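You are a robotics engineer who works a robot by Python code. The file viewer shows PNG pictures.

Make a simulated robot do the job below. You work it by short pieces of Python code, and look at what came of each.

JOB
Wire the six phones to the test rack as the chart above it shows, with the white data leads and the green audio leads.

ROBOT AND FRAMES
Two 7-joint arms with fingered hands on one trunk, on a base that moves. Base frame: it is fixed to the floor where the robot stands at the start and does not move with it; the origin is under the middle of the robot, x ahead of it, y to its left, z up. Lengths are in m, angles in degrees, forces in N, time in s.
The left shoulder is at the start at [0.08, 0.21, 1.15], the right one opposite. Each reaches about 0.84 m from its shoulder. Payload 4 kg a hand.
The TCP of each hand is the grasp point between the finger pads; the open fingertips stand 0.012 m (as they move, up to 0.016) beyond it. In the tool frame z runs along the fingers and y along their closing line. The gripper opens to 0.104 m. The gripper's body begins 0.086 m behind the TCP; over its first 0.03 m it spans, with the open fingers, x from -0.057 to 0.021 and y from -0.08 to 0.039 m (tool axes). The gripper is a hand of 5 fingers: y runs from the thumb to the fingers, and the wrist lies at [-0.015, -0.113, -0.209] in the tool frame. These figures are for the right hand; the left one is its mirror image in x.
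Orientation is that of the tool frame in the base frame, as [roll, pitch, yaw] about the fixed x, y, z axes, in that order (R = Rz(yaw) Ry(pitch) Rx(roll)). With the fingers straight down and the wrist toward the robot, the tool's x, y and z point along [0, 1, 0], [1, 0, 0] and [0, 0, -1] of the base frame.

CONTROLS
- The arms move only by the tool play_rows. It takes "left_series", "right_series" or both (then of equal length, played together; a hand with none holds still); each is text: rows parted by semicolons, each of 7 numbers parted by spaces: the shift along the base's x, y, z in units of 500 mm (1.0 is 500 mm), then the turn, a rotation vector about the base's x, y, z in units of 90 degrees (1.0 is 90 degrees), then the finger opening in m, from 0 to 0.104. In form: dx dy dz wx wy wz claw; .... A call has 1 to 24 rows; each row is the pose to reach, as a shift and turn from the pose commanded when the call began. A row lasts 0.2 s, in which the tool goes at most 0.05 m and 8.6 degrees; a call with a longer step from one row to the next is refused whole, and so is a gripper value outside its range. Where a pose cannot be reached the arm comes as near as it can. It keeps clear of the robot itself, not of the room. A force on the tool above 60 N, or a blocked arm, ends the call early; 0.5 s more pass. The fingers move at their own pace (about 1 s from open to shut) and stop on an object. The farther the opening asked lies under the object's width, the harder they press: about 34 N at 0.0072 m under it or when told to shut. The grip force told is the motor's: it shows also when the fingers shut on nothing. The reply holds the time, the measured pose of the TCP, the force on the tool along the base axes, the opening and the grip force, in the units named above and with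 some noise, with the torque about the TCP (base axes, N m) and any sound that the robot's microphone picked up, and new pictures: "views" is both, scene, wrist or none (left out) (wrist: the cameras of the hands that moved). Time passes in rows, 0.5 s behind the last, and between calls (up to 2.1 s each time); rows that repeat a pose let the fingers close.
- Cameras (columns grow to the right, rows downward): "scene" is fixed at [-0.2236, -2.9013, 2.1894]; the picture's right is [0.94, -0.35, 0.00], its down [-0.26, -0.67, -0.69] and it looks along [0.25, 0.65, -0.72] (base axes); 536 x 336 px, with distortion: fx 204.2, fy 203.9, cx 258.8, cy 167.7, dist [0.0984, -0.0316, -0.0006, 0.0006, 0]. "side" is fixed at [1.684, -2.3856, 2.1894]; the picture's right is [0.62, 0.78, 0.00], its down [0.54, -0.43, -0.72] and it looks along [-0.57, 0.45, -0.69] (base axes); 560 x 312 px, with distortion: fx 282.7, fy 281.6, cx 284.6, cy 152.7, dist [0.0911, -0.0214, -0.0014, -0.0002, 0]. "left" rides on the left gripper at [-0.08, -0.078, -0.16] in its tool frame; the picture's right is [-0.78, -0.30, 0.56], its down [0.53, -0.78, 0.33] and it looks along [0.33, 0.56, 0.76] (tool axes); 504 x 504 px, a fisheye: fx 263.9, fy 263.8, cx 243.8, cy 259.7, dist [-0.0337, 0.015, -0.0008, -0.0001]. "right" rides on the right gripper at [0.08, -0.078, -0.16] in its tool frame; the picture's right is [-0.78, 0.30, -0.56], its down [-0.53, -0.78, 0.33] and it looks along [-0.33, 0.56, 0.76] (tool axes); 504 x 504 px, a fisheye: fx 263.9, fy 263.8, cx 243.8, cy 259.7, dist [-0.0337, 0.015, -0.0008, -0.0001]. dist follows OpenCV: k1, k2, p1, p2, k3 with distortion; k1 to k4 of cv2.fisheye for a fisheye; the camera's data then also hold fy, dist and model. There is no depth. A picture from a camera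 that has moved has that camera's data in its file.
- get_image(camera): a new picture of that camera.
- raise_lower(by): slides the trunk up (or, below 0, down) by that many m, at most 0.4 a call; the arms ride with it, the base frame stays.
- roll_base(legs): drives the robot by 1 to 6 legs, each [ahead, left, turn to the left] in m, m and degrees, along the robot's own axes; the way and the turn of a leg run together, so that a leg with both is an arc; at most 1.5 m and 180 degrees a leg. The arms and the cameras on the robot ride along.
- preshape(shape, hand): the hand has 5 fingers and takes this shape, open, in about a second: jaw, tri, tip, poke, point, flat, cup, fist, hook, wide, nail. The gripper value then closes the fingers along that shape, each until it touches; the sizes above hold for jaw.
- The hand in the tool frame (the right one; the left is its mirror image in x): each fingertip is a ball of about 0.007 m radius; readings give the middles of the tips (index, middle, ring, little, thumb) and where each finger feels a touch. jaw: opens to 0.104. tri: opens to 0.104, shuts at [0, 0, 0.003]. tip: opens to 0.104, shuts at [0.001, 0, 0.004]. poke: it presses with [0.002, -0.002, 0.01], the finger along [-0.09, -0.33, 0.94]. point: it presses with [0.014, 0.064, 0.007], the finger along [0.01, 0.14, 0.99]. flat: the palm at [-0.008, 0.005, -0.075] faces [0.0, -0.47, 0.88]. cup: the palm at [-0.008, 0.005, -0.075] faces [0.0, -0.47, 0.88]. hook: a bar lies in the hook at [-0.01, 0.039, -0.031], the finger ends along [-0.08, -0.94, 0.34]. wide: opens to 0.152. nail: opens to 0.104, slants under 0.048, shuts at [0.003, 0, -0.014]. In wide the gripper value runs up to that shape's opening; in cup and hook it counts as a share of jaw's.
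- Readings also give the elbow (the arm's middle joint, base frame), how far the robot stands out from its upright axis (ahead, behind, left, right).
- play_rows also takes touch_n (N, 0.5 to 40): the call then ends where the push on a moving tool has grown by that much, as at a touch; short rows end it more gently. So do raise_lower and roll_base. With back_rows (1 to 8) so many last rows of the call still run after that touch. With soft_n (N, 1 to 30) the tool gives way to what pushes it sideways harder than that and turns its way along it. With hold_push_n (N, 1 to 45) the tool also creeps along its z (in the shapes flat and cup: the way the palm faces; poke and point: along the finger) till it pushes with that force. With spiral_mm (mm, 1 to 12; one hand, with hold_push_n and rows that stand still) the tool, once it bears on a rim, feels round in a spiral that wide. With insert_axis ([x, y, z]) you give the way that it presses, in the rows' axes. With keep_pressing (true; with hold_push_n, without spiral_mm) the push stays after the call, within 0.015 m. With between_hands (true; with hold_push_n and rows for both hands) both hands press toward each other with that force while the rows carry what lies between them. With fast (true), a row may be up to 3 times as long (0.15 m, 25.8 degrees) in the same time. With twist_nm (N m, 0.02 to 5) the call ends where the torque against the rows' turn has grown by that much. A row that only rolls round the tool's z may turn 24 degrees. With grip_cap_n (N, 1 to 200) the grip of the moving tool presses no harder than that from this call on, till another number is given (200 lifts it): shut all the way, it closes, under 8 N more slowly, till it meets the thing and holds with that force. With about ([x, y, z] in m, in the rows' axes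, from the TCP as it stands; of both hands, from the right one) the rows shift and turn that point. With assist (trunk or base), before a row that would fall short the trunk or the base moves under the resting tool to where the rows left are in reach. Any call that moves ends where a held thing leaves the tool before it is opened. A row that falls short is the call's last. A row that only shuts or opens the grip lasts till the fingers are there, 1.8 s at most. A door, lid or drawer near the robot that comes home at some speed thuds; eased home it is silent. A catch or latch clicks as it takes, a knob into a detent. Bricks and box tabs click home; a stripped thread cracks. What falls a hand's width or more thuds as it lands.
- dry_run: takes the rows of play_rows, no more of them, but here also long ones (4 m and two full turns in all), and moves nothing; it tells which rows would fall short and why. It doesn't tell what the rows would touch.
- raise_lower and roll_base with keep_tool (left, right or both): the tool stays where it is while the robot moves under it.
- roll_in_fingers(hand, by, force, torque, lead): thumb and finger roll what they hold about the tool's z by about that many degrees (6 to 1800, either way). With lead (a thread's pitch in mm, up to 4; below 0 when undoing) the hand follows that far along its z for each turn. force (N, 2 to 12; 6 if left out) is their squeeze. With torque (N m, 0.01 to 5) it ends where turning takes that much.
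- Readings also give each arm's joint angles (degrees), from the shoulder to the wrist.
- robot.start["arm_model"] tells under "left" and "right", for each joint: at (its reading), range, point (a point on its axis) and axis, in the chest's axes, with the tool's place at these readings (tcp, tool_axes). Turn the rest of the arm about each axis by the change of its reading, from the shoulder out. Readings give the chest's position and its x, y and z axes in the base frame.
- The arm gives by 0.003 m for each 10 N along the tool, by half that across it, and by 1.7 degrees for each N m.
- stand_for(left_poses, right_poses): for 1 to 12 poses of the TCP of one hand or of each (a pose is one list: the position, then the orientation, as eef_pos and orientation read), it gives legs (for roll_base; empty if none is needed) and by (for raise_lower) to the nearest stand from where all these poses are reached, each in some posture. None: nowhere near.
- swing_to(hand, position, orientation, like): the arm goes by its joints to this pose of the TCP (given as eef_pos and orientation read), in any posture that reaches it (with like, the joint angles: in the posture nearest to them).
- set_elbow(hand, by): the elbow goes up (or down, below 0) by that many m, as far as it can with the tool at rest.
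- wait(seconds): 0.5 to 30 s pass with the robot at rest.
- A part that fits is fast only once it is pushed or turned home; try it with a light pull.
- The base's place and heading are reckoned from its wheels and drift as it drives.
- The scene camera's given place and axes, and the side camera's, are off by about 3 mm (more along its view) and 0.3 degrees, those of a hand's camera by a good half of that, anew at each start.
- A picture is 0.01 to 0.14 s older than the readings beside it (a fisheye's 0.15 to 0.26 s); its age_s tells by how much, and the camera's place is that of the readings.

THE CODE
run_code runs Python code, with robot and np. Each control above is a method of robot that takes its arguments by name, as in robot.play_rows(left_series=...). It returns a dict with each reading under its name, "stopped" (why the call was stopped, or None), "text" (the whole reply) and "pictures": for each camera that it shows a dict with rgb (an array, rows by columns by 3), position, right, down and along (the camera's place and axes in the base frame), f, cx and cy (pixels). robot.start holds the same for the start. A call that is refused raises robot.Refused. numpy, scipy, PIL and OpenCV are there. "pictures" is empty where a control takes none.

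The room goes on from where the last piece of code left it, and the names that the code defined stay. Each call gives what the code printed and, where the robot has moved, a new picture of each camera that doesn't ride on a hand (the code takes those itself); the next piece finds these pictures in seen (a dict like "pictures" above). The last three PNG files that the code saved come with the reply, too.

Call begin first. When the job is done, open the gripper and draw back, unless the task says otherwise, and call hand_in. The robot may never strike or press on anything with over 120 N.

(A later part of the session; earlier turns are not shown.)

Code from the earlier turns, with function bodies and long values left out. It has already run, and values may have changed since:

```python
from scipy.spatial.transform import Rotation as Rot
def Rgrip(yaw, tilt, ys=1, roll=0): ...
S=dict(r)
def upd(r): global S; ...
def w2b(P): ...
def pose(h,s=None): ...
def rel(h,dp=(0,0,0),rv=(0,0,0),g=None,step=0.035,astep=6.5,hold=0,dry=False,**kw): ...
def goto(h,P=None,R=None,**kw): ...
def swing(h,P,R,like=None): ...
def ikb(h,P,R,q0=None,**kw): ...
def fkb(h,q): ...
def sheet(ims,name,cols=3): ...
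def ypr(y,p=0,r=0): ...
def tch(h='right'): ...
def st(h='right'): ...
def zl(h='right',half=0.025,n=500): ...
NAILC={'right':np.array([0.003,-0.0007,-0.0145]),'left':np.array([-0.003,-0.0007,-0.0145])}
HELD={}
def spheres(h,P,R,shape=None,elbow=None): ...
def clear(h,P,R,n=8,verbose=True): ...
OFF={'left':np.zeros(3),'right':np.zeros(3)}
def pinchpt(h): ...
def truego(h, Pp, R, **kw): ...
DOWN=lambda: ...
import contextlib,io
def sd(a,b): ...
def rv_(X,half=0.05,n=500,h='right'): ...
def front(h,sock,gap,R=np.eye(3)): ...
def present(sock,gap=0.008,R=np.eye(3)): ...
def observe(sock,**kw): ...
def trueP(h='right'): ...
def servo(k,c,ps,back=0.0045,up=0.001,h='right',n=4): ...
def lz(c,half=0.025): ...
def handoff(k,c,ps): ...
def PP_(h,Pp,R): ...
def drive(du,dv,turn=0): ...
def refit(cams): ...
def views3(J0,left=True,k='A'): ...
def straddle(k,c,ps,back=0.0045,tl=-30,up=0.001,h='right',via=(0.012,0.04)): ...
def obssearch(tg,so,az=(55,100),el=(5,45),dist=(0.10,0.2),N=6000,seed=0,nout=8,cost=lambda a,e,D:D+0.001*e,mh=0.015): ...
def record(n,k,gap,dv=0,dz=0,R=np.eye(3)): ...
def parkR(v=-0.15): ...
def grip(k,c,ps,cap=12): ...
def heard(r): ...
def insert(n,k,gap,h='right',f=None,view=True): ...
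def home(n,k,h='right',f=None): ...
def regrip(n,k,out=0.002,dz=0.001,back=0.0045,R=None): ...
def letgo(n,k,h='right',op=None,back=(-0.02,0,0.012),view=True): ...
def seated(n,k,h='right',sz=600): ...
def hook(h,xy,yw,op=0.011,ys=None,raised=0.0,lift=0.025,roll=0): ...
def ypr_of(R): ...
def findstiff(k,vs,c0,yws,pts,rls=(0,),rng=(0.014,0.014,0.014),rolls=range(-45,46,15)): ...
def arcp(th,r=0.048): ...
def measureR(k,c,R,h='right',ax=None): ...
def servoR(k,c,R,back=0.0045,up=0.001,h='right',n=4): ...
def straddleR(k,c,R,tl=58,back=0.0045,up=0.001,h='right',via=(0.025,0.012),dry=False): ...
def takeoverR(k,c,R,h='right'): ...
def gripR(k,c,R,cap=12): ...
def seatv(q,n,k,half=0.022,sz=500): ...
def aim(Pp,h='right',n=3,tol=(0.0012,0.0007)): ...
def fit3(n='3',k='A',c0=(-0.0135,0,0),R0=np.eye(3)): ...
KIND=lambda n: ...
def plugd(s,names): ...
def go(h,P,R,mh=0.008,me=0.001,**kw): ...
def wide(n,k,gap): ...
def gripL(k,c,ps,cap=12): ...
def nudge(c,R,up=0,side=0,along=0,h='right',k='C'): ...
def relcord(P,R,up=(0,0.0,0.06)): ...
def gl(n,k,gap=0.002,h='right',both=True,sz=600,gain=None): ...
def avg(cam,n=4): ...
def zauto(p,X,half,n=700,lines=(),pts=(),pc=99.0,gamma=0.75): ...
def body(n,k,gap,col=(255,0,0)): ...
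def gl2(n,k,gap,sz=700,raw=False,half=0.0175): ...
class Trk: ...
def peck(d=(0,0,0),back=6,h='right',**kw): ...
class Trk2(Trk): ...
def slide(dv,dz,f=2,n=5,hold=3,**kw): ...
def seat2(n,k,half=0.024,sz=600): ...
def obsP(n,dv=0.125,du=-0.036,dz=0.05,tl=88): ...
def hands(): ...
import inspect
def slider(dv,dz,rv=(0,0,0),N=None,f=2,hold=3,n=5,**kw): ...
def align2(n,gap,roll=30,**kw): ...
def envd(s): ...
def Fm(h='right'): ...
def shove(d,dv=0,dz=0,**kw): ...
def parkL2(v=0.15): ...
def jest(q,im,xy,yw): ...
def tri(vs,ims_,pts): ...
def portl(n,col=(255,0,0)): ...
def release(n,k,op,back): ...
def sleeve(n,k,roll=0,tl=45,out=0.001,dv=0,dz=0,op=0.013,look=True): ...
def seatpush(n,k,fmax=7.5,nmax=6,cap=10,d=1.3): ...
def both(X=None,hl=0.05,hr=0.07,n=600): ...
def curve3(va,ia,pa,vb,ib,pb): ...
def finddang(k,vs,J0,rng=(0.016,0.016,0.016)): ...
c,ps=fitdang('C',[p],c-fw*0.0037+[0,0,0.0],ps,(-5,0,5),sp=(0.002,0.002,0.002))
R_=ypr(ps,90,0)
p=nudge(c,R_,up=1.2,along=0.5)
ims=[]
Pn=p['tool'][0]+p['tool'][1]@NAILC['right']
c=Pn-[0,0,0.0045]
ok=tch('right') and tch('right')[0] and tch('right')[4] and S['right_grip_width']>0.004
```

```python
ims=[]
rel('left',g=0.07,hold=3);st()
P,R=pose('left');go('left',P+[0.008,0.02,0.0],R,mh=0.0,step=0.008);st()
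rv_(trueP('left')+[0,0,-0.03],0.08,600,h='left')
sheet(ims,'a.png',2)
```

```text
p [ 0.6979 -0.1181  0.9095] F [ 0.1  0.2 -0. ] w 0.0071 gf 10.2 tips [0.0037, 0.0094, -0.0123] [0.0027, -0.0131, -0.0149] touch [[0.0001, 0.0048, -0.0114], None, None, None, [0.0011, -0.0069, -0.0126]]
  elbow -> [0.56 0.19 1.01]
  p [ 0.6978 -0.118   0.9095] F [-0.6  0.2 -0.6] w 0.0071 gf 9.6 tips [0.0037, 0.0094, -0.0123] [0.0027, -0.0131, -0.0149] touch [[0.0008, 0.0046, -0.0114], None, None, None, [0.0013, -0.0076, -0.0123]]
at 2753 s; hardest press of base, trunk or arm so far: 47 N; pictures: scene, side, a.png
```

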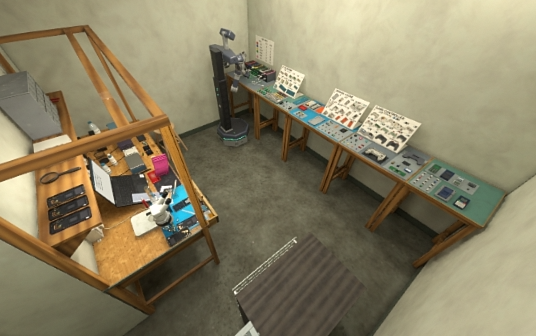

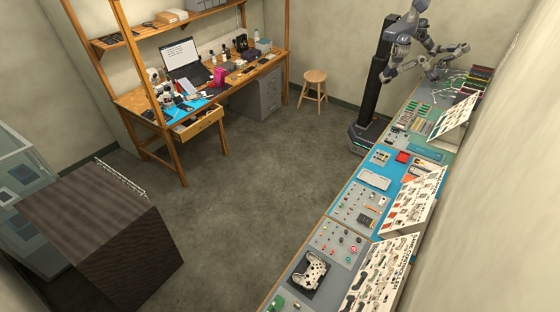

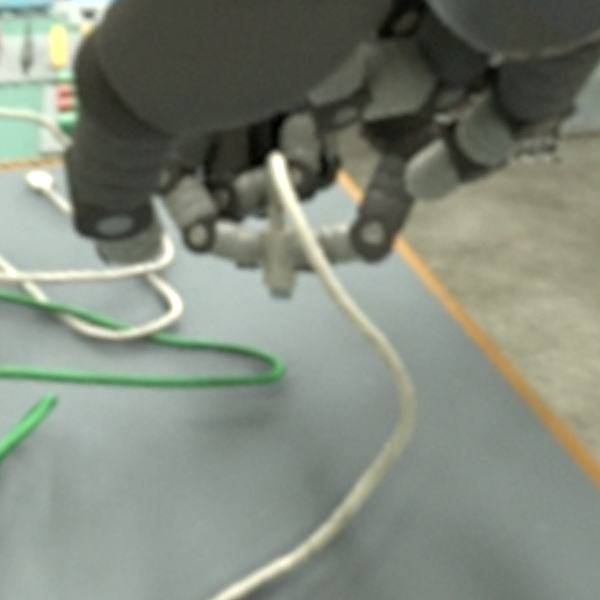

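```python
ims=[]
P,R=pose('left');go('left',P+[0.01,0.02,0.05],R,mh=0.0);st()
truego('left',[0.75,0.04,1.08],Rgrip(-15,58,-1),g=0.022);st();print(w2b(S['left_elbow']))
go('left',np.array([0.86,0.07,1.10]),Rgrip(-10,75,-1))
def carry(n,gap=0.014,pitch=-8,roll=0):
    k,ct,Rt_=HELD['right'];Pn=NAILC['right'];Q=Rt_@ypr(0,pitch,0)@Rt_.T;HELD['right']=[k,Pn+Q@(ct-Pn),Q@Rt_]
    P,R=pose('right');go('right',P+[0.0,-0.0,max(0,0.985-P[2])],R,step=0.015);st()
    P,Rt=front('right',n,0.10,ypr(0,50,0));go('right',P+[0,-0.01,0.03],Rt,step=0.015,astep=6);st()
    present(n,gap,ypr(0,0,roll))
carry('greenC')
obsP('greenC');print(hands())
gl2('greenC','C',0.014,half=0.025)
sheet(ims,'a.png',2)
```

```text
elbow -> [0.56 0.21 1.02]
  elbow -> [0.56 0.22 1.03]
  elbow -> [0.57 0.23 1.05]
  p [ 0.6978 -0.118   0.9095] F [ 0.2 -0.1  0.6] w 0.0076 gf 9.9 tips [0.0023, 0.0103, -0.015] [0.0027, -0.0131, -0.0149] touch [[0.0009, 0.005, -0.011], None, None, None, [0.0018, -0.0084, -0.0142]]
  elbow -> [0.57 0.23 1.07]
  elbow -> [0.56 0.23 1.05]
  elbow -> [0.54 0.22 1.02]
  elbow -> [0.53 0.2  1.  ]
  elbow -> [0.52 0.19 0.99]
  elbow -> [0.51 0.18 0.97]
  p [ 0.6979 -0.1182  0.9095] F [-0.9 -0.   0.4] w 0.0076 gf 9.9 tips [0.0023, 0.0103, -0.015] [0.0027, -0.0131, -0.0149] touch [[0.0007, 0.005, -0.0105], None, None, None, [0.0022, -0.0083, -0.0145]]
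[0.4575 0.1652 0.9495]
  p [ 0.6988 -0.1192  0.9847] F [0.1 0.1 0.1] w 0.0076 gf 10.0 tips [0.0023, 0.0103, -0.015] [0.0027, -0.0131, -0.0149] touch [[0.0012, 0.0052, -0.0107], None, None, None, [0.0036, -0.0082, -0.0154]]
NOT REACHED right hand would fall short: row 15, 16, 17, 18, 19 (row 15: joint 1, 2 at its end (1 is at the shoulder); short by 0.004 m and 5.0 degrees; another posture of the arm reaches the last pose; with assist the robot looks for a place from which the rows are in reach)
Traceback (most recent call last):
  File "code405", line 11, in <module>
    carry('greenC')
    ~~~~~^^^^^^^^^^
  File "code405", line 9, in carry
    P,Rt=front('right',n,0.10,ypr(0,50,0));go('right',P+[0,-0.01,0.03],Rt,step=0.015,astep=6);st()
                                           ~~^^^^^^^^^^^^^^^^^^^^^^^^^^^^^^^^^^^^^^^^^^^^^^^^
  File "code229", line 4, in go
    if h!='left': return _go0(h,P,R,mh,me,**kw)
                         ~~~~^^^^^^^^^^^^^^^^^^
  File "code48", line 35, in go
    if 'every' not in d: print('NOT REACHED',d);raise RuntimeError(d)
                                                ^^^^^^^^^^^^^^^^^^^^^
RuntimeError: right hand would fall short: row 15, 16, 17, 18, 19 (row 15: joint 1, 2 at its end (1 is at the shoulder); short by 0.004 m and 5.0 degrees; another posture of the arm reaches the last pose; with assist the robot looks for a place from which the rows are in reach)
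at 2772 s; hardest press of base, trunk or arm so far: 47 N; pictures: scene, side
```

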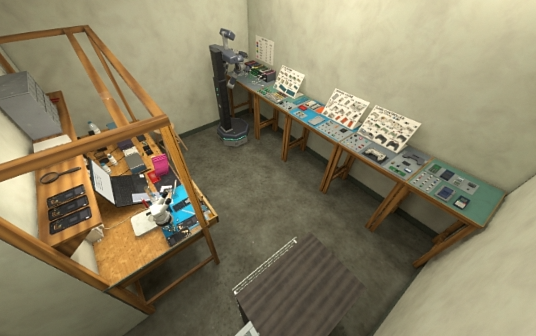

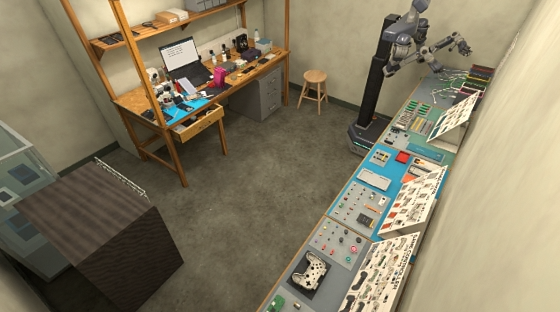

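```python
print(S['right_joint angles'],w2b(S['right_elbow']),pose('right')[0])
def dry(h,Pp,R):
    P=np.array(Pp)-R@pinchpt(h)-OFF[h];print(Pp,goto(h,P,R,dry=True)['text'].split('\n')[0][:200],{k:round(float(v),3) for k,v in clear(h,P,R,verbose=False).items() if v<0.03})
dry('right',(0.74,-0.14,0.95),Rgrip(-60,-25,1))
dry('right',(0.78,-0.13,0.96),Rgrip(-80,-25,1))
dry('right',(0.76,-0.14,0.94),Rgrip(-30,-20,1))
dry('right',(0.78,-0.12,0.99),Rgrip(-100,-25,1))
```

```text
[66.5, -33.4, -115.9, 120.4, -51.7, -82.6, 59.9] [ 0.333  -0.261   0.9502] [ 0.6988 -0.1192  0.9847]
(0.74, -0.14, 0.95) every row is in reach {}
(0.78, -0.13, 0.96) every row is in reach {}
(0.76, -0.14, 0.94) right hand would fall short: row 13, 14 (row 13: joint 1, 2 at its end (1 is at the shoulder); short by 0.008 m and 8.0 degrees; another posture of the arm reaches the last pose; with assist the robot {}
(0.78, -0.12, 0.99) every row is in reach {}
at 2772 s; hardest press of base, trunk or arm so far: 47 N; pictures: scene, side
```

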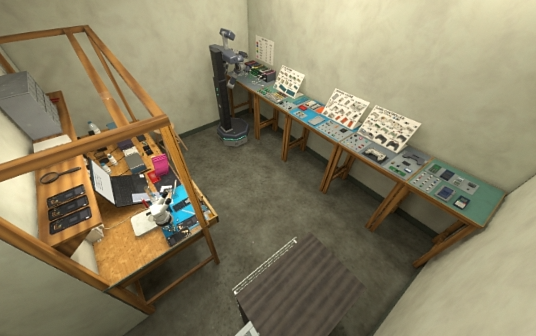

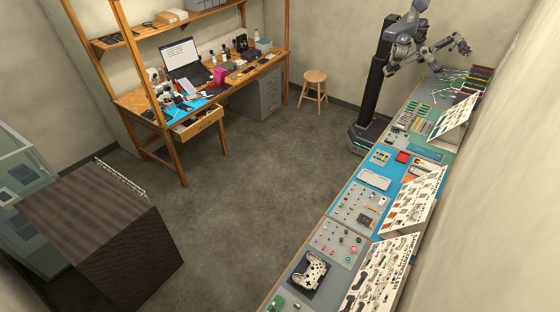

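```python
truego('right',(0.78,-0.12,0.98),Rgrip(-100,-28,1),step=0.012);st();print(S['right_joint angles'],w2b(S['right_elbow']))
dry('right',(0.78,-0.12,0.98),Rgrip(-60,-25,1))
dry('right',(0.78,-0.12,0.98),Rgrip(-20,-10,1))
dry('right',(0.79,-0.11,0.985),Rgrip(0,0,1))
print(robot.start['arm_model']['right'].keys() if isinstance(robot.start['arm_model']['right'],dict) else robot.start['arm_model']['right'])
```

```text
p [ 0.7809 -0.1154  0.9666] F [ 0.4 -0.1 -0.3] w 0.0068 gf 10.5 tips [0.0048, 0.0099, -0.0135] [0.0019, -0.0121, -0.0148] touch [[0.0034, 0.0053, -0.0116], None, None, None, [0.0023, -0.0068, -0.0131]]
[92.4, -41.0, -117.0, 108.8, -30.0, -78.4, 26.0] [ 0.4025 -0.2103  0.974 ]
(0.78, -0.12, 0.98) every row is in reach {}
(0.78, -0.12, 0.98) right hand would fall short: row 10, 11, 12, 13 (row 10: joint 1, 2 at its end (1 is at the shoulder); short by 0.003 m and 7.0 degrees; another posture of the arm reaches the last pose; with assist t {}
(0.79, -0.11, 0.985) right hand would fall short: row 10, 11, 12, 13, 14, 15, 16 (row 10: joint 1, 2 at its end (1 is at the shoulder); short by 0.002 m and 3.0 degrees; another posture of the arm reaches the last pose; w {}
dict_keys(['at', 'range', 'point', 'axis', 'slides', 'tcp', 'tool_axes'])
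at 2774 s; hardest press of base, trunk or arm so far: 47 N; pictures: scene, side
```

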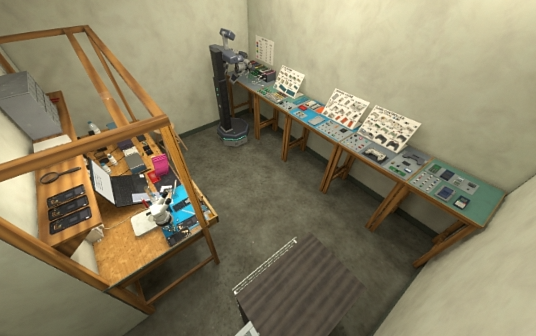

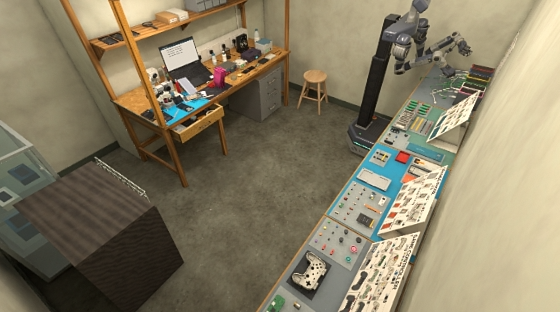

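```python
r=upd(robot.set_elbow(hand='right',by=-0.08));print(r['text'][:300]);print(S['right_joint angles'],w2b(S['right_elbow']));st()
print(robot.start['arm_model']['right']['range'])
dry('right',(0.78,-0.12,0.98),Rgrip(-60,-25,1))
dry('right',(0.78,-0.12,0.98),Rgrip(-20,-10,1))
dry('right',(0.79,-0.11,0.985),Rgrip(0,0,1))
```

```text
clock: 2775.3
left_eef_pos: [0.8095, 0.3007, 1.0999]
left_orientation: [179.2, -74.8, 7.6]
left_contact_force: [0.8, 0.1, 0.5]
left_torque: [0.0, 0.01, -0.01]
left_grip_width: 0.0235
left_grasp_force: 0.2
left_shape: nail
left_fingertips: [[-0.0027, 0.0189, -0.0143], [0.0096, -0.0045, -0.0487], [0.0
[100.2, -33.8, -129.5, 108.7, -25.2, -82.4, 33.5] [ 0.4247 -0.2458  0.9514]
  p [ 0.7829 -0.1146  0.9659] F [-0.2 -0.6 -0.7] w 0.0064 gf 10.0 tips [0.0048, 0.0099, -0.0135] [0.0019, -0.0121, -0.0148] touch [[0.0042, 0.0047, -0.0129], None, None, None, [0.0018, -0.0069, -0.0152]]
[[-107.0, 107.0], [-66.0, 124.0], [-147.0, 147.0], [2.0, 147.0], [-164.0, 164.0], [-115.0, 115.0], [-172.0, 172.0]]
(0.78, -0.12, 0.98) every row is in reach {}
(0.78, -0.12, 0.98) right hand would fall short: row 10, 11, 12, 13 (row 10: joint 1, 2 at its end (1 is at the shoulder); short by 0.002 m and 7.0 degrees; another posture of the arm reaches the last pose; with assist t {}
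(0.79, -0.11, 0.985) right hand would fall short: row 10, 11, 12, 13, 14, 15, 16 (row 10: joint 1, 2 at its end (1 is at the shoulder); short by 0.001 m and 3.0 degrees; another posture of the arm reaches the last pose; w {}
at 2775 s; hardest press of base, trunk or arm so far: 47 N; pictures: scene, side
```

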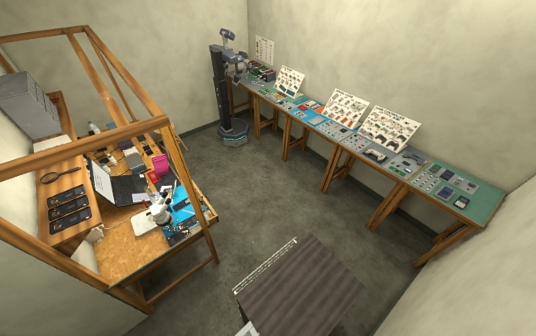

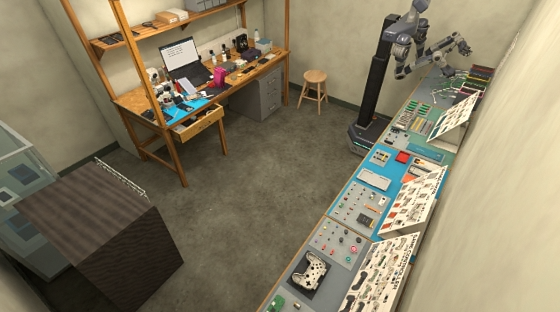

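```python
q0=np.array(S['right_joint angles'],float)
def jpath(q0,q1,h='right',n=21,verbose=True):
    so=spheres('left',*pose('left'),elbow=w2b(S['left_elbow']));o=[];m={}
    for t in np.linspace(0,1,n):
        q=q0+(q1-q0)*t;r=fkb(h,q);P,R=r[0],r[1];pts=r[2] if len(r)>2 else None
        s=spheres(h,P,R,elbow=None if pts is None else pts[3]);e=envd(s);e['hand']=sd(s,so);o.append(P+R@NAILC[h])
        for k in e: m[k]=min(m.get(k,9),e[k])
    o=np.array(o)
    if verbose: print('  box',o.min(0).round(3),o.max(0).round(3),'maxcord',np.linalg.norm(o-[0.873,0.068,0.898],axis=1).max().round(3),{k:round(float(v),3) for k,v in m.items() if v<0.06})
    return o,m
for Pp_,R__ in [((0.78,-0.12,0.98),Rgrip(-100,-28,1)),((0.78,-0.12,1.0),Rgrip(-60,-20,1)),((0.78,-0.11,1.0),Rgrip(0,0,1))]:
    q1,e,m,pts=ikb('right',np.array(Pp_)-R__@NAILC['right'],R__,np.array([-15,35,-45,95,10,-70,20.]));print(q1.round(),round(e,4),round(m),pts[3].round(2));jpath(q0,q1)
```

```text
[-18.  27. -27. 108.  -5. -90.  63.] 0.0 25 [ 0.52 -0.38  0.93]
  box [ 0.668 -0.22   0.808] [ 0.78  -0.116  0.981] maxcord 0.349 {'table': -0.009}
[ 11.  47. -52. 100.  42. -83.  35.] 0.0 32 [ 0.61 -0.46  1.  ]
  box [ 0.667 -0.219  0.792] [ 0.78  -0.114  1.   ] maxcord 0.352 {'table': -0.018, 'bits': 0.038, 'plugs': 0.057}
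[ 10.  67. -64.  81.  80. -78. -29.] 0.0 37 [ 0.67 -0.47  1.08]
  box [ 0.625 -0.248  0.738] [ 0.782 -0.104  1.   ] maxcord 0.408 {'rack': 0.057, 'table': -0.018, 'bits': 0.04, 'plugs': 0.047}
at 2775 s; hardest press of base, trunk or arm so far: 47 N; pictures: none, as the robot has not moved
```

```python
from scipy.optimize import least_squares
def jplan(q0,q1,h='right',N=8,wp=60,wr=0.8,ws=1.0):
    Pa,Ra,_=fkb(h,q0);Pb,Rb,_=fkb(h,q1);rv=Rot.from_matrix(Rb@Ra.T).as_rotvec();ts=np.linspace(0,1,N+1);rg=np.array(robot.start['arm_model'][h]['range'],float)
    def res(x):
        Q=np.vstack([q0,np.degrees(x.reshape(-1,7)),q1]);o=[]
        for t,q in zip(ts[1:-1],Q[1:-1]):
            P,R,_=fkb(h,q);o+=[wp*0.3*(P-(Pa+(Pb-Pa)*t)),wr*Rot.from_matrix(R@(Rot.from_rotvec(rv*t).as_matrix()@Ra).T).as_rotvec()]
        o.append(ws*np.radians(np.diff(Q,axis=0)).ravel());return np.concatenate(o)
    x0=np.radians(q0+(q1-q0)*ts[1:-1,None]).ravel();lb=np.radians(np.tile(rg[:,0]+5,N-1));ub=np.radians(np.tile(rg[:,1]-5,N-1))
    x=least_squares(res,np.clip(x0,lb+1e-3,ub-1e-3),bounds=(lb,ub),max_nfev=40).x
    return np.vstack([q0,np.degrees(x.reshape(-1,7)),q1])
R__=Rgrip(-60,-15,1);q1,e,m,pts=ikb('right',np.array((0.76,-0.14,1.0))-R__@NAILC['right'],R__,np.array([-10,35,-45,95,10,-70,20.]));print(q1.round(),e,m)
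QP=jplan(q0,q1)
for a_,b_ in zip(QP[:-1],QP[1:]):
    P,R,pts=fkb('right',b_);print(b_.round(),'z',R[:,2].round(2),'elb',pts[3].round(2),end='');jpath(a_,b_,n=5)
```

```text
[ 16.  49. -59. 107.  41. -86.  38.] 2.2034334005747555e-16 28.994641486971943
[  91.  -28. -121.  113.  -19.  -72.   32.] z [ 0.17  0.52 -0.83] elb [ 0.4  -0.27  0.94]  box [ 0.773 -0.123  0.98 ] [ 0.778 -0.119  0.982] maxcord 0.231 {}
[  81.  -20. -111.  117.  -12.  -61.   33.] z [ 0.25  0.58 -0.78] elb [ 0.38 -0.31  0.92]  box [ 0.768 -0.127  0.98 ] [ 0.773 -0.123  0.983] maxcord 0.238 {}
[ 67.  -8. -99. 119.  -4. -52.  36.] z [ 0.29  0.62 -0.72] elb [ 0.37 -0.37  0.91]  box [ 0.761 -0.134  0.978] [ 0.768 -0.127  0.983] maxcord 0.246 {}
[ 50.   8. -86. 119.   6. -50.  39.] z [ 0.26  0.63 -0.74] elb [ 0.42 -0.45  0.91]  box [ 0.757 -0.139  0.976] [ 0.761 -0.134  0.985] maxcord 0.252 {}
[ 37.  23. -76. 118.  16. -58.  42.] z [ 0.16  0.56 -0.81] elb [ 0.48 -0.49  0.93]  box [ 0.758 -0.14   0.981] [ 0.761 -0.138  0.989] maxcord 0.252 {}
[ 28.  34. -68. 116.  26. -68.  42.] z [ 0.06  0.46 -0.89] elb [ 0.54 -0.5   0.96]  box [ 0.761 -0.139  0.988] [ 0.762 -0.138  0.993] maxcord 0.253 {'bits': 0.042}
[ 21.  43. -63. 112.  34. -78.  40.] z [-0.04  0.35 -0.94] elb [ 0.58 -0.49  0.98]  box [ 0.761 -0.139  0.992] [ 0.762 -0.138  0.997] maxcord 0.255 {'bits': 0.04}
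[ 16.  49. -59. 107.  41. -86.  38.] z [-0.13  0.22 -0.97] elb [ 0.61 -0.48  1.  ]  box [ 0.76  -0.14   0.996] [ 0.761 -0.139  1.   ] maxcord 0.258 {'bits': 0.048}
at 2775 s; hardest press of base, trunk or arm so far: 47 N; pictures: none, as the robot has not moved
```

```python
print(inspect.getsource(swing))
for b_ in QP[1:]:
    P,R,_=fkb('right',b_)
    with contextlib.redirect_stdout(io.StringIO()): r=swing('right',P,R,b_)
    qn=np.array(S['right_joint angles']);print(qn.round(),np.abs(qn-b_).max().round(),pose('right')[0],S['right_grip_width'],r['stopped'])
    if r['stopped'] or np.abs(qn-b_).max()>25: break
st()
```

```text
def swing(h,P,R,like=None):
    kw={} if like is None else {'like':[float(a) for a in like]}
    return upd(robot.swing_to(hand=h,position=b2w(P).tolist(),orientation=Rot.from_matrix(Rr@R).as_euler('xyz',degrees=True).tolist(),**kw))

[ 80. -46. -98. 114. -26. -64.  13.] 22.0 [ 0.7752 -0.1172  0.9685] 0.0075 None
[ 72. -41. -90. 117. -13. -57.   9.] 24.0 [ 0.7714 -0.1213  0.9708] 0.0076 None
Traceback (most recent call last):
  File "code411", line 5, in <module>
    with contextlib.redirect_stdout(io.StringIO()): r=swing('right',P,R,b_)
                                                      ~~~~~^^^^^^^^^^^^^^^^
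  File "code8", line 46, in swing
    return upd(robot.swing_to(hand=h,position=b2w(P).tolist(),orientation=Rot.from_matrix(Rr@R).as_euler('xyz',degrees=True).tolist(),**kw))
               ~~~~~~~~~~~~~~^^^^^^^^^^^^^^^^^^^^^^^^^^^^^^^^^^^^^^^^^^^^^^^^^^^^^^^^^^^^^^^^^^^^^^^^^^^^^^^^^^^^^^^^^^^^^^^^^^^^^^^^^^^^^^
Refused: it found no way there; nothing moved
at 2779 s; hardest press of base, trunk or arm so far: 47 N; pictures: scene, side
```

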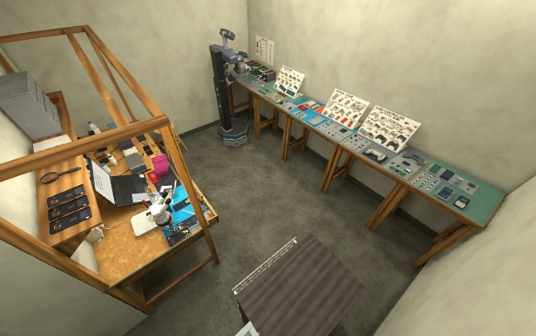

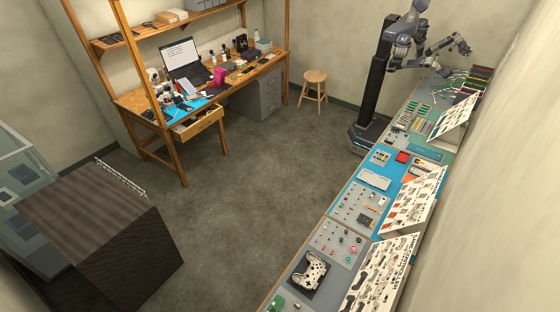

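```python
print(w2b(S['right_elbow']))
r=upd(robot.set_elbow(hand='right',by=-0.1));print(S['right_joint angles'],w2b(S['right_elbow']));st()
dry('right',(0.72,-0.20,0.95),Rgrip(-90,-30,1))
dry('right',(0.76,-0.16,0.96),Rgrip(-40,-15,1))
dry('right',(0.79,-0.11,0.985),Rgrip(0,0,1))
```

```text
[ 0.332  -0.2232  0.9794]
[88.0, -14.2, -121.6, 117.2, -12.5, -62.3, 39.8] [ 0.3907 -0.3407  0.9168]
  p [ 0.7714 -0.1211  0.9712] F [0.7 0.6 0.3] w 0.0076 gf 4.7 tips [0.0039, 0.0101, -0.0148] [0.0036, -0.013, -0.0148] touch [[0.0029, 0.0047, -0.0152], None, None, None, [0.0032, -0.0068, -0.0158]]
(0.72, -0.2, 0.95) every row is in reach {}
(0.76, -0.16, 0.96) right hand would fall short: row 10 (row 10: joint 1, 2 at its end (1 is at the shoulder); short by 0.006 m and 6.0 degrees; another posture of the arm reaches the last pose; with assist the robot loo {}
(0.79, -0.11, 0.985) right hand would fall short: row 11, 12, 13, 14, 15, 16 (row 11: joint 1, 2 at its end (1 is at the shoulder); short by 0.004 m and 7.0 degrees; another posture of the arm reaches the last pose; with  {}
at 2780 s; hardest press of base, trunk or arm so far: 47 N; pictures: scene, side
```

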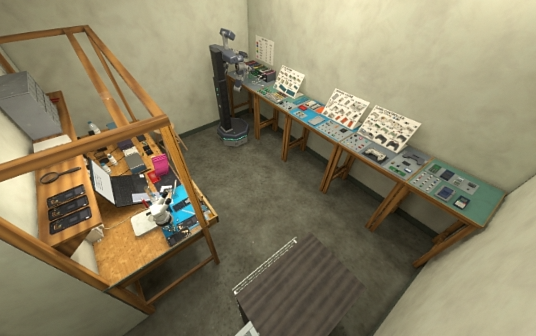

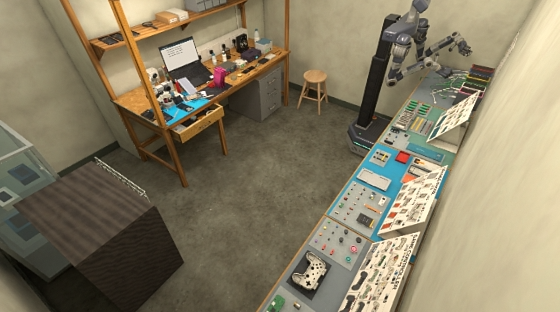

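```python
q0=np.array(S['right_joint angles'],float);st()
for i in (4,5):
    P,R,_=fkb('right',QP[i]);print('target',i,P)
    for j1 in (80,60,40,20,0,-20):
        def res(x):
            Pq,Rq,_=fkb('right',np.r_[j1,x]);return np.r_[(Pq-P)*5,Rot.from_matrix(Rq@R.T).as_rotvec()]
        s=least_squares(res,QP[i][1:]+[0,QP[i][0]-j1,0,0,0,0]);q=np.r_[j1,s.x]
        if s.cost<1e-6: print(q.round(),end='');jpath(q0,q,n=9)
```

```text
p [ 0.7714 -0.1211  0.9712] F [0.7 0.6 0.3] w 0.0076 gf 4.7 tips [0.0039, 0.0101, -0.0148] [0.0036, -0.013, -0.0148] touch [[0.0029, 0.0047, -0.0152], None, None, None, [0.0032, -0.0068, -0.0158]]
target 4 [ 0.7628 -0.1334  0.9754]
[  80.   -3. -110.  119.    8.  -51.   26.]  box [ 0.757 -0.14   0.982] [ 0.764 -0.128  0.987] maxcord 0.254 {}
[ 40.   3. -73. 119.   7. -50.  33.]  box [ 0.747 -0.141  0.961] [ 0.764 -0.128  0.987] maxcord 0.254 {}
[ 20.   1. -52. 119.   7. -51.  31.]  box [ 0.743 -0.143  0.953] [ 0.764 -0.128  0.987] maxcord 0.254 {}
[  0.   1. -31. 119.   7. -51.  30.]  box [ 0.738 -0.146  0.944] [ 0.764 -0.128  0.987] maxcord 0.256 {}
[-20.   1. -11. 119.   8. -51.  29.]  box [ 0.734 -0.15   0.935] [ 0.764 -0.128  0.987] maxcord 0.259 {}
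target 5 [ 0.7642 -0.134   0.9786]
[ 40.  31. -84. 118.  16. -56.  51.]  box [ 0.737 -0.157  0.929] [ 0.764 -0.128  0.992] maxcord 0.263 {}
[ 20.  12. -53. 118.  16. -61.  29.]  box [ 0.737 -0.154  0.932] [ 0.764 -0.128  0.992] maxcord 0.261 {}
[  0.   9. -30. 118.  15. -62.  23.]  box [ 0.734 -0.159  0.925] [ 0.764 -0.128  0.992] maxcord 0.265 {}
[-20.   8.  -8. 118.  15. -63.  20.]  box [ 0.732 -0.165  0.919] [ 0.764 -0.128  0.992] maxcord 0.27 {'table': 0.054}
at 2780 s; hardest press of base, trunk or arm so far: 47 N; pictures: none, as the robot has not moved
```

```python
upd(robot.wait(seconds=1));st()
P,R,_=fkb('right',QP[5])
r=swing('right',P+[0,0,0.01],R,[25,20,-60,118,16,-60,35]);print(S['right_joint angles'],w2b(S['right_elbow']),r['stopped']);st()
dry('right',(0.76,-0.14,0.99),Rgrip(-40,-15,1))
dry('right',(0.79,-0.11,0.985),Rgrip(0,0,1))
```

```text
p [ 0.772 -0.12   0.97 ] F [ 0.1  0.  -0.1] w 0.0076 gf 4.8 tips [0.0039, 0.0101, -0.0148] [0.0036, -0.013, -0.0148] touch [[0.0032, 0.0042, -0.0154], None, None, None, [0.0031, -0.0071, -0.015]]
Traceback (most recent call last):
  File "code414", line 4, in <module>
    r=swing('right',P+[0,0,0.01],R,[25,20,-60,118,16,-60,35]);print(S['right_joint angles'],w2b(S['right_elbow']),r['stopped']);st()
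  File "code8", line 46, in swing
    return upd(robot.swing_to(hand=h,position=b2w(P).tolist(),orientation=Rot.from_matrix(Rr@R).as_euler('xyz',degrees=True).tolist(),**kw))
               ~~~~~~~~~~~~~~^^^^^^^^^^^^^^^^^^^^^^^^^^^^^^^^^^^^^^^^^^^^^^^^^^^^^^^^^^^^^^^^^^^^^^^^^^^^^^^^^^^^^^^^^^^^^^^^^^^^^^^^^^^^^^
Refused: it found no way there; nothing moved
at 2781 s; hardest press of base, trunk or arm so far: 47 N; pictures: scene, side
```

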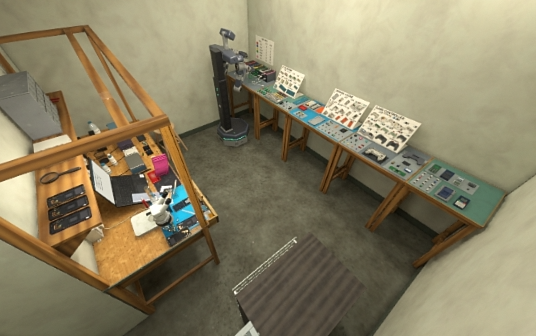

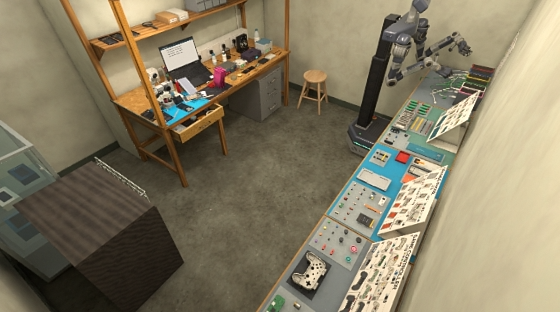

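```python
def je(): print('  q',np.array(S['right_joint angles']).round(),'elb',w2b(S['right_elbow']).round(3),'w',S['right_grip_width'],S['right_grasp_force'])
r=upd(robot.set_elbow(hand='right',by=-0.05));je()
P,R=pose('right');go('right',P+[-0.04,-0.05,-0.02],R);je()
r=upd(robot.set_elbow(hand='right',by=-0.1));je()
dry('right',(0.76,-0.18,0.96),Rgrip(-40,-15,1))
dry('right',(0.78,-0.15,0.985),Rgrip(0,0,1))
```

```text
q [  88.  -14. -121.  117.  -12.  -62.   40.] elb [ 0.391 -0.337  0.912] w 0.0076 4.6
  q [  79.   15. -122.  127.   -8.  -60.   65.] elb [ 0.408 -0.49   0.921] w 0.0072 4.0
  q [  91.   12. -132.  127.   -8.  -60.   60.] elb [ 0.389 -0.476  0.916] w 0.0077 3.9
(0.76, -0.18, 0.96) every row is in reach {}
(0.78, -0.15, 0.985) every row is in reach {}
at 2783 s; hardest press of base, trunk or arm so far: 47 N; pictures: scene, side
```

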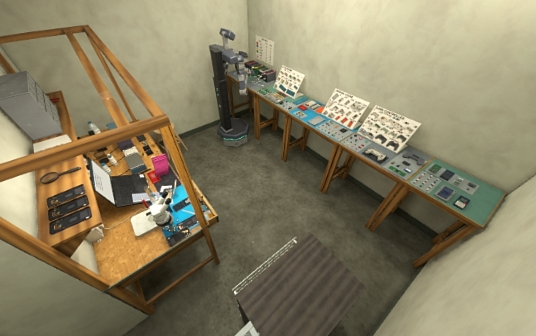

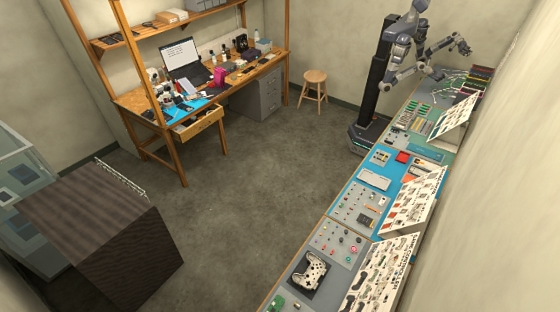

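```python
ims=[]
zl('right',0.025,500)
rel('right',g=0,hold=3,grip_cap_n=9);st();zl('right',0.025,500)
truego('right',(0.76,-0.16,0.97),Rgrip(-45,-15,1),step=0.012);je()
truego('right',(0.78,-0.12,0.99),Rgrip(0,5,1),step=0.012);je();st();zl('right',0.025,500)
sheet(ims,'a.png',3)
```

```text
p [ 0.7303 -0.1728  0.9503] F [0.3 0.2 0. ] w 0.0077 gf 4.7 tips [0.0039, 0.0101, -0.0148] [0.0032, -0.0132, -0.0149] touch [[0.0028, 0.0051, -0.0146], None, None, None, [0.0016, -0.0076, -0.0149]]
  q [ 26.  52. -69. 103.  57. -75.  20.] elb [ 0.604 -0.526  1.02 ] w 0.0072 4.4
  q [ 14.  66. -67.  87.  76. -74. -28.] elb [ 0.664 -0.491  1.082] w 0.0072 5.2
  p [ 0.7844 -0.1198  0.9759] F [-0.3 -0.  -0.5] w 0.0072 gf 5.2 tips [0.0043, 0.0103, -0.0128] [0.0032, -0.0132, -0.0149] touch [[0.0021, 0.0051, -0.0146], None, None, None, [0.0029, -0.007, -0.0142]]
at 2791 s; hardest press of base, trunk or arm so far: 47 N; pictures: scene, side, a.png
```

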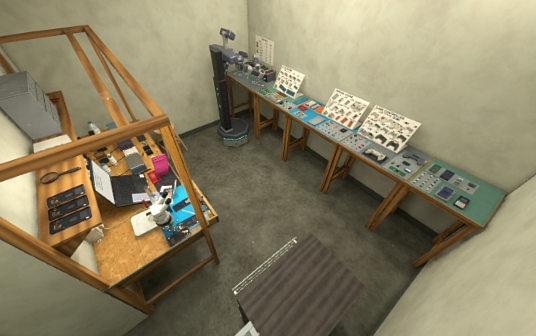

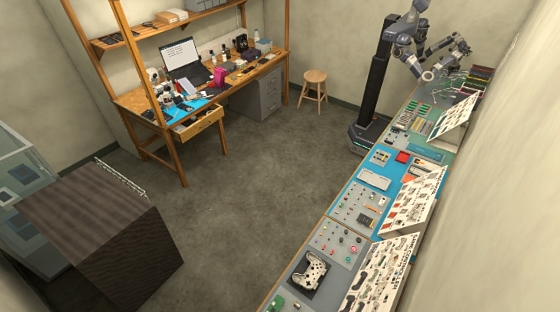

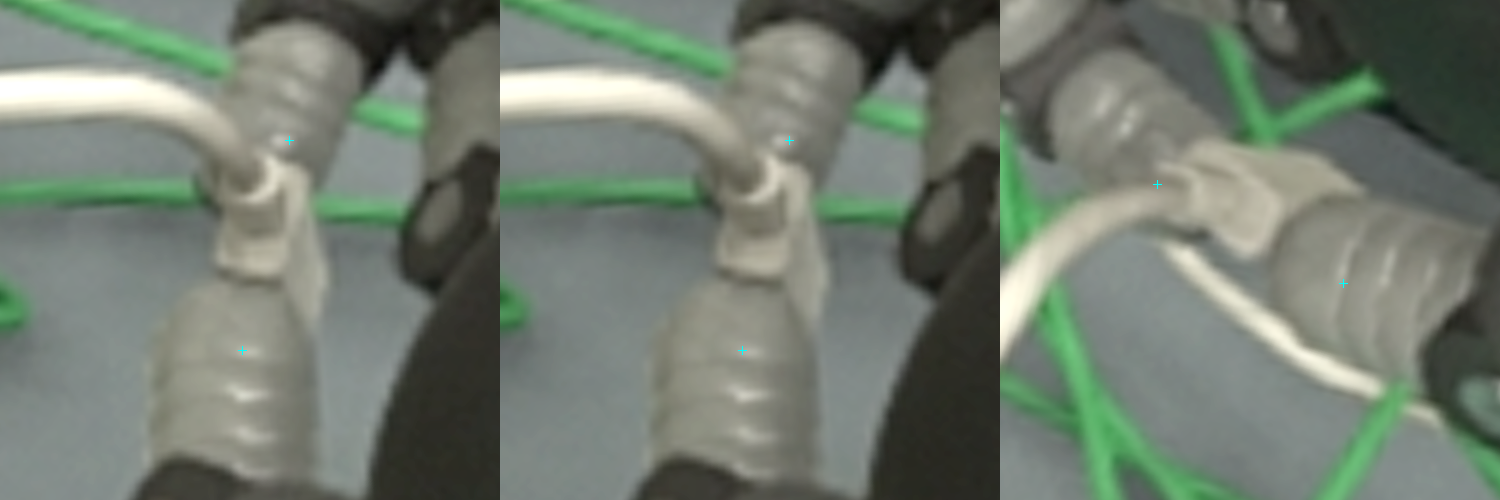

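```python
ims=[]
k,ct,Rt_=HELD['right'];Pn=NAILC['right'];Q=Rt_@ypr(0,-9,0)@Rt_.T;HELD['right']=[k,Pn+Q@(ct-Pn),Q@Rt_]
present('greenC',0.016,ypr(0,0,0));je()
obsP('greenC');print(hands())
gl2('greenC','C',0.016,half=0.025)
sheet(ims,'a.png',2)
```

```text
p [ 0.8842 -0.0896  0.9544] F [-0.7  0.3  0. ] w 0.007 gf 4.5 tips [0.0046, 0.0106, -0.0137] [0.0032, -0.0132, -0.0149] touch [[0.0015, 0.0044, -0.0151], None, None, None, [0.0013, -0.0082, -0.0151]]
  q [ 12.  62. -77.  87.  43. -50. -32.] elb [ 0.662 -0.484  1.065] w 0.007 4.5
0.026
  reg True True
  p [ 0.8845 -0.0899  0.9548] F [-0.3 -0.1  0.2] w 0.0002 gf 3.9 tips [0.0043, 0.0035, -0.0138] [0.0034, -0.0079, -0.0167] touch None
at 2799 s; hardest press of base, trunk or arm so far: 47 N; pictures: scene, side, a.png
```

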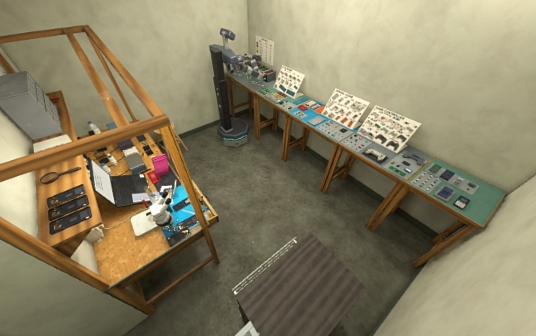

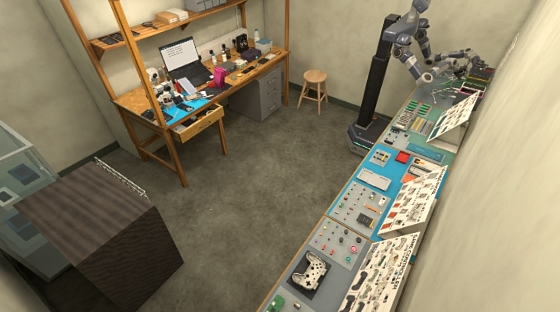

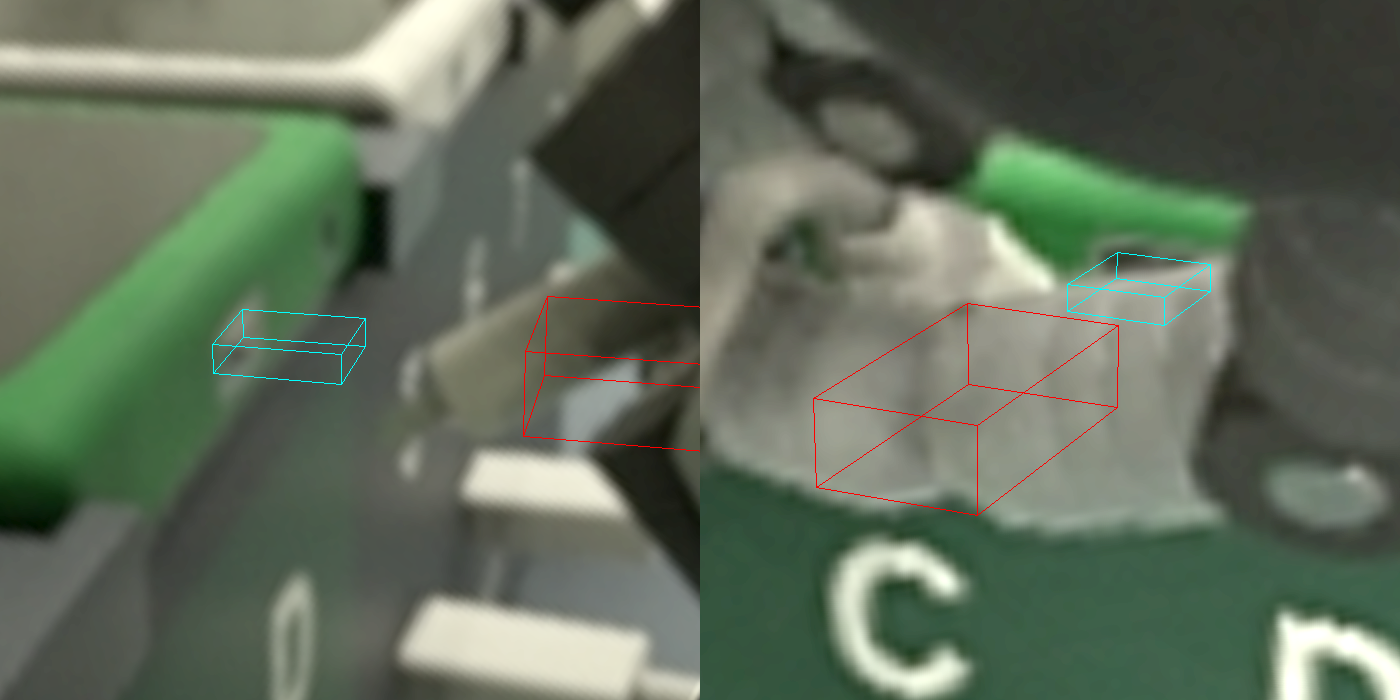

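```python
ims=[]
P,R=pose('right')
go('right',P+[-0.06,0.005,0.008],R,step=0.005);zl('right',0.04,500)
P,R=pose('right');print(P)
parkL2(0.17)
truego('right',(0.745,-0.065,0.955),R,step=0.006);zl('right',0.04,500)
truego('right',(0.735,-0.06,0.885),R,step=0.006);zl('right',0.06,500)
sheet(ims,'a.png',3)
```

```text
[ 0.8229 -0.0858  0.9626]
STOPPED: stopped in row 6 (right hand): the held thing left the tool; the commanded pose is now the measured one
at 2815 s; hardest press of base, trunk or arm so far: 47 N; pictures: scene, side, a.png
```

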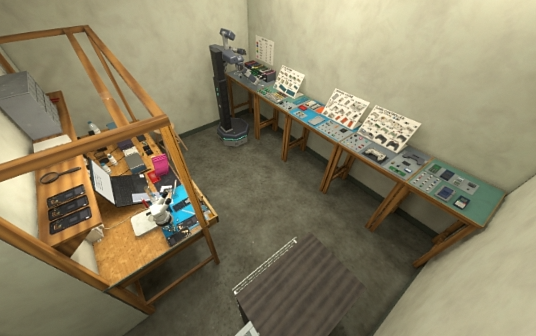

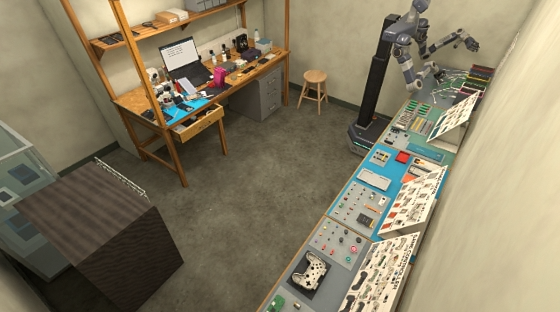

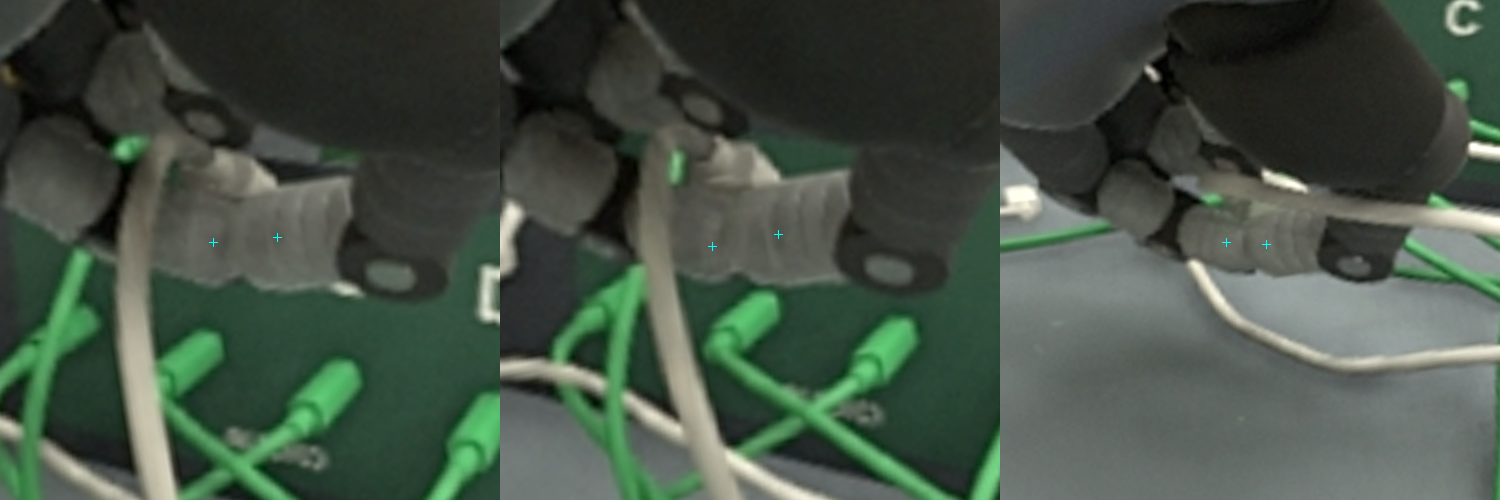

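```python
ims=[]
st()
q,p=both(np.array((0.74,-0.07,0.875)),0.13,0.13,700)
sheet(ims,'a.png',2)
```

```text
p [ 0.7461 -0.0594  0.8774] F [-0.1 -0.1 -0.1] w 0.0002 gf 5.5 tips [0.0039, 0.0034, -0.0144] [0.0026, -0.007, -0.0149] touch None
at 2816 s; hardest press of base, trunk or arm so far: 47 N; pictures: scene, side, a.png
```

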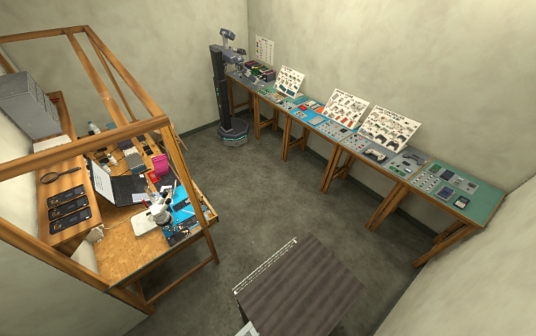

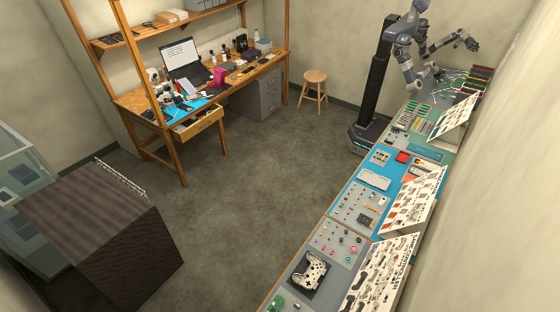

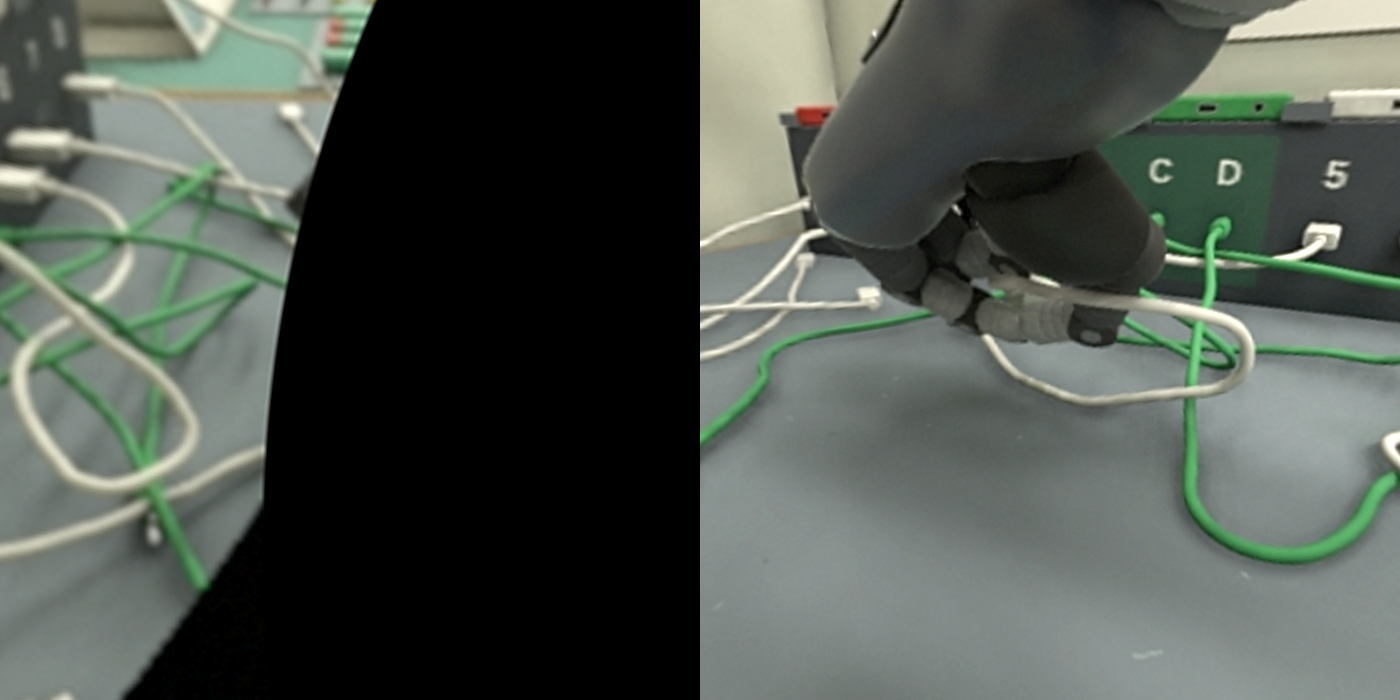

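```python
ims=[]
P,R=pose('right')
truego('right',(0.675,-0.04,0.872),Rgrip(0,25,1),step=0.006,astep=2,me=0.002);zl('right',0.08,600)
rel('right',g=0.03,hold=2);rel('right',g=0.07,hold=3);zl('right',0.08,600)
rel('right',[0.0,0,0.05],step=0.008,hold=2);zl('right',0.11,600)
sheet(ims,'a.png',3)
```

```text
clear right {'table': 0.011}
at 2826 s; hardest press of base, trunk or arm so far: 47 N; pictures: scene, side, a.png
```

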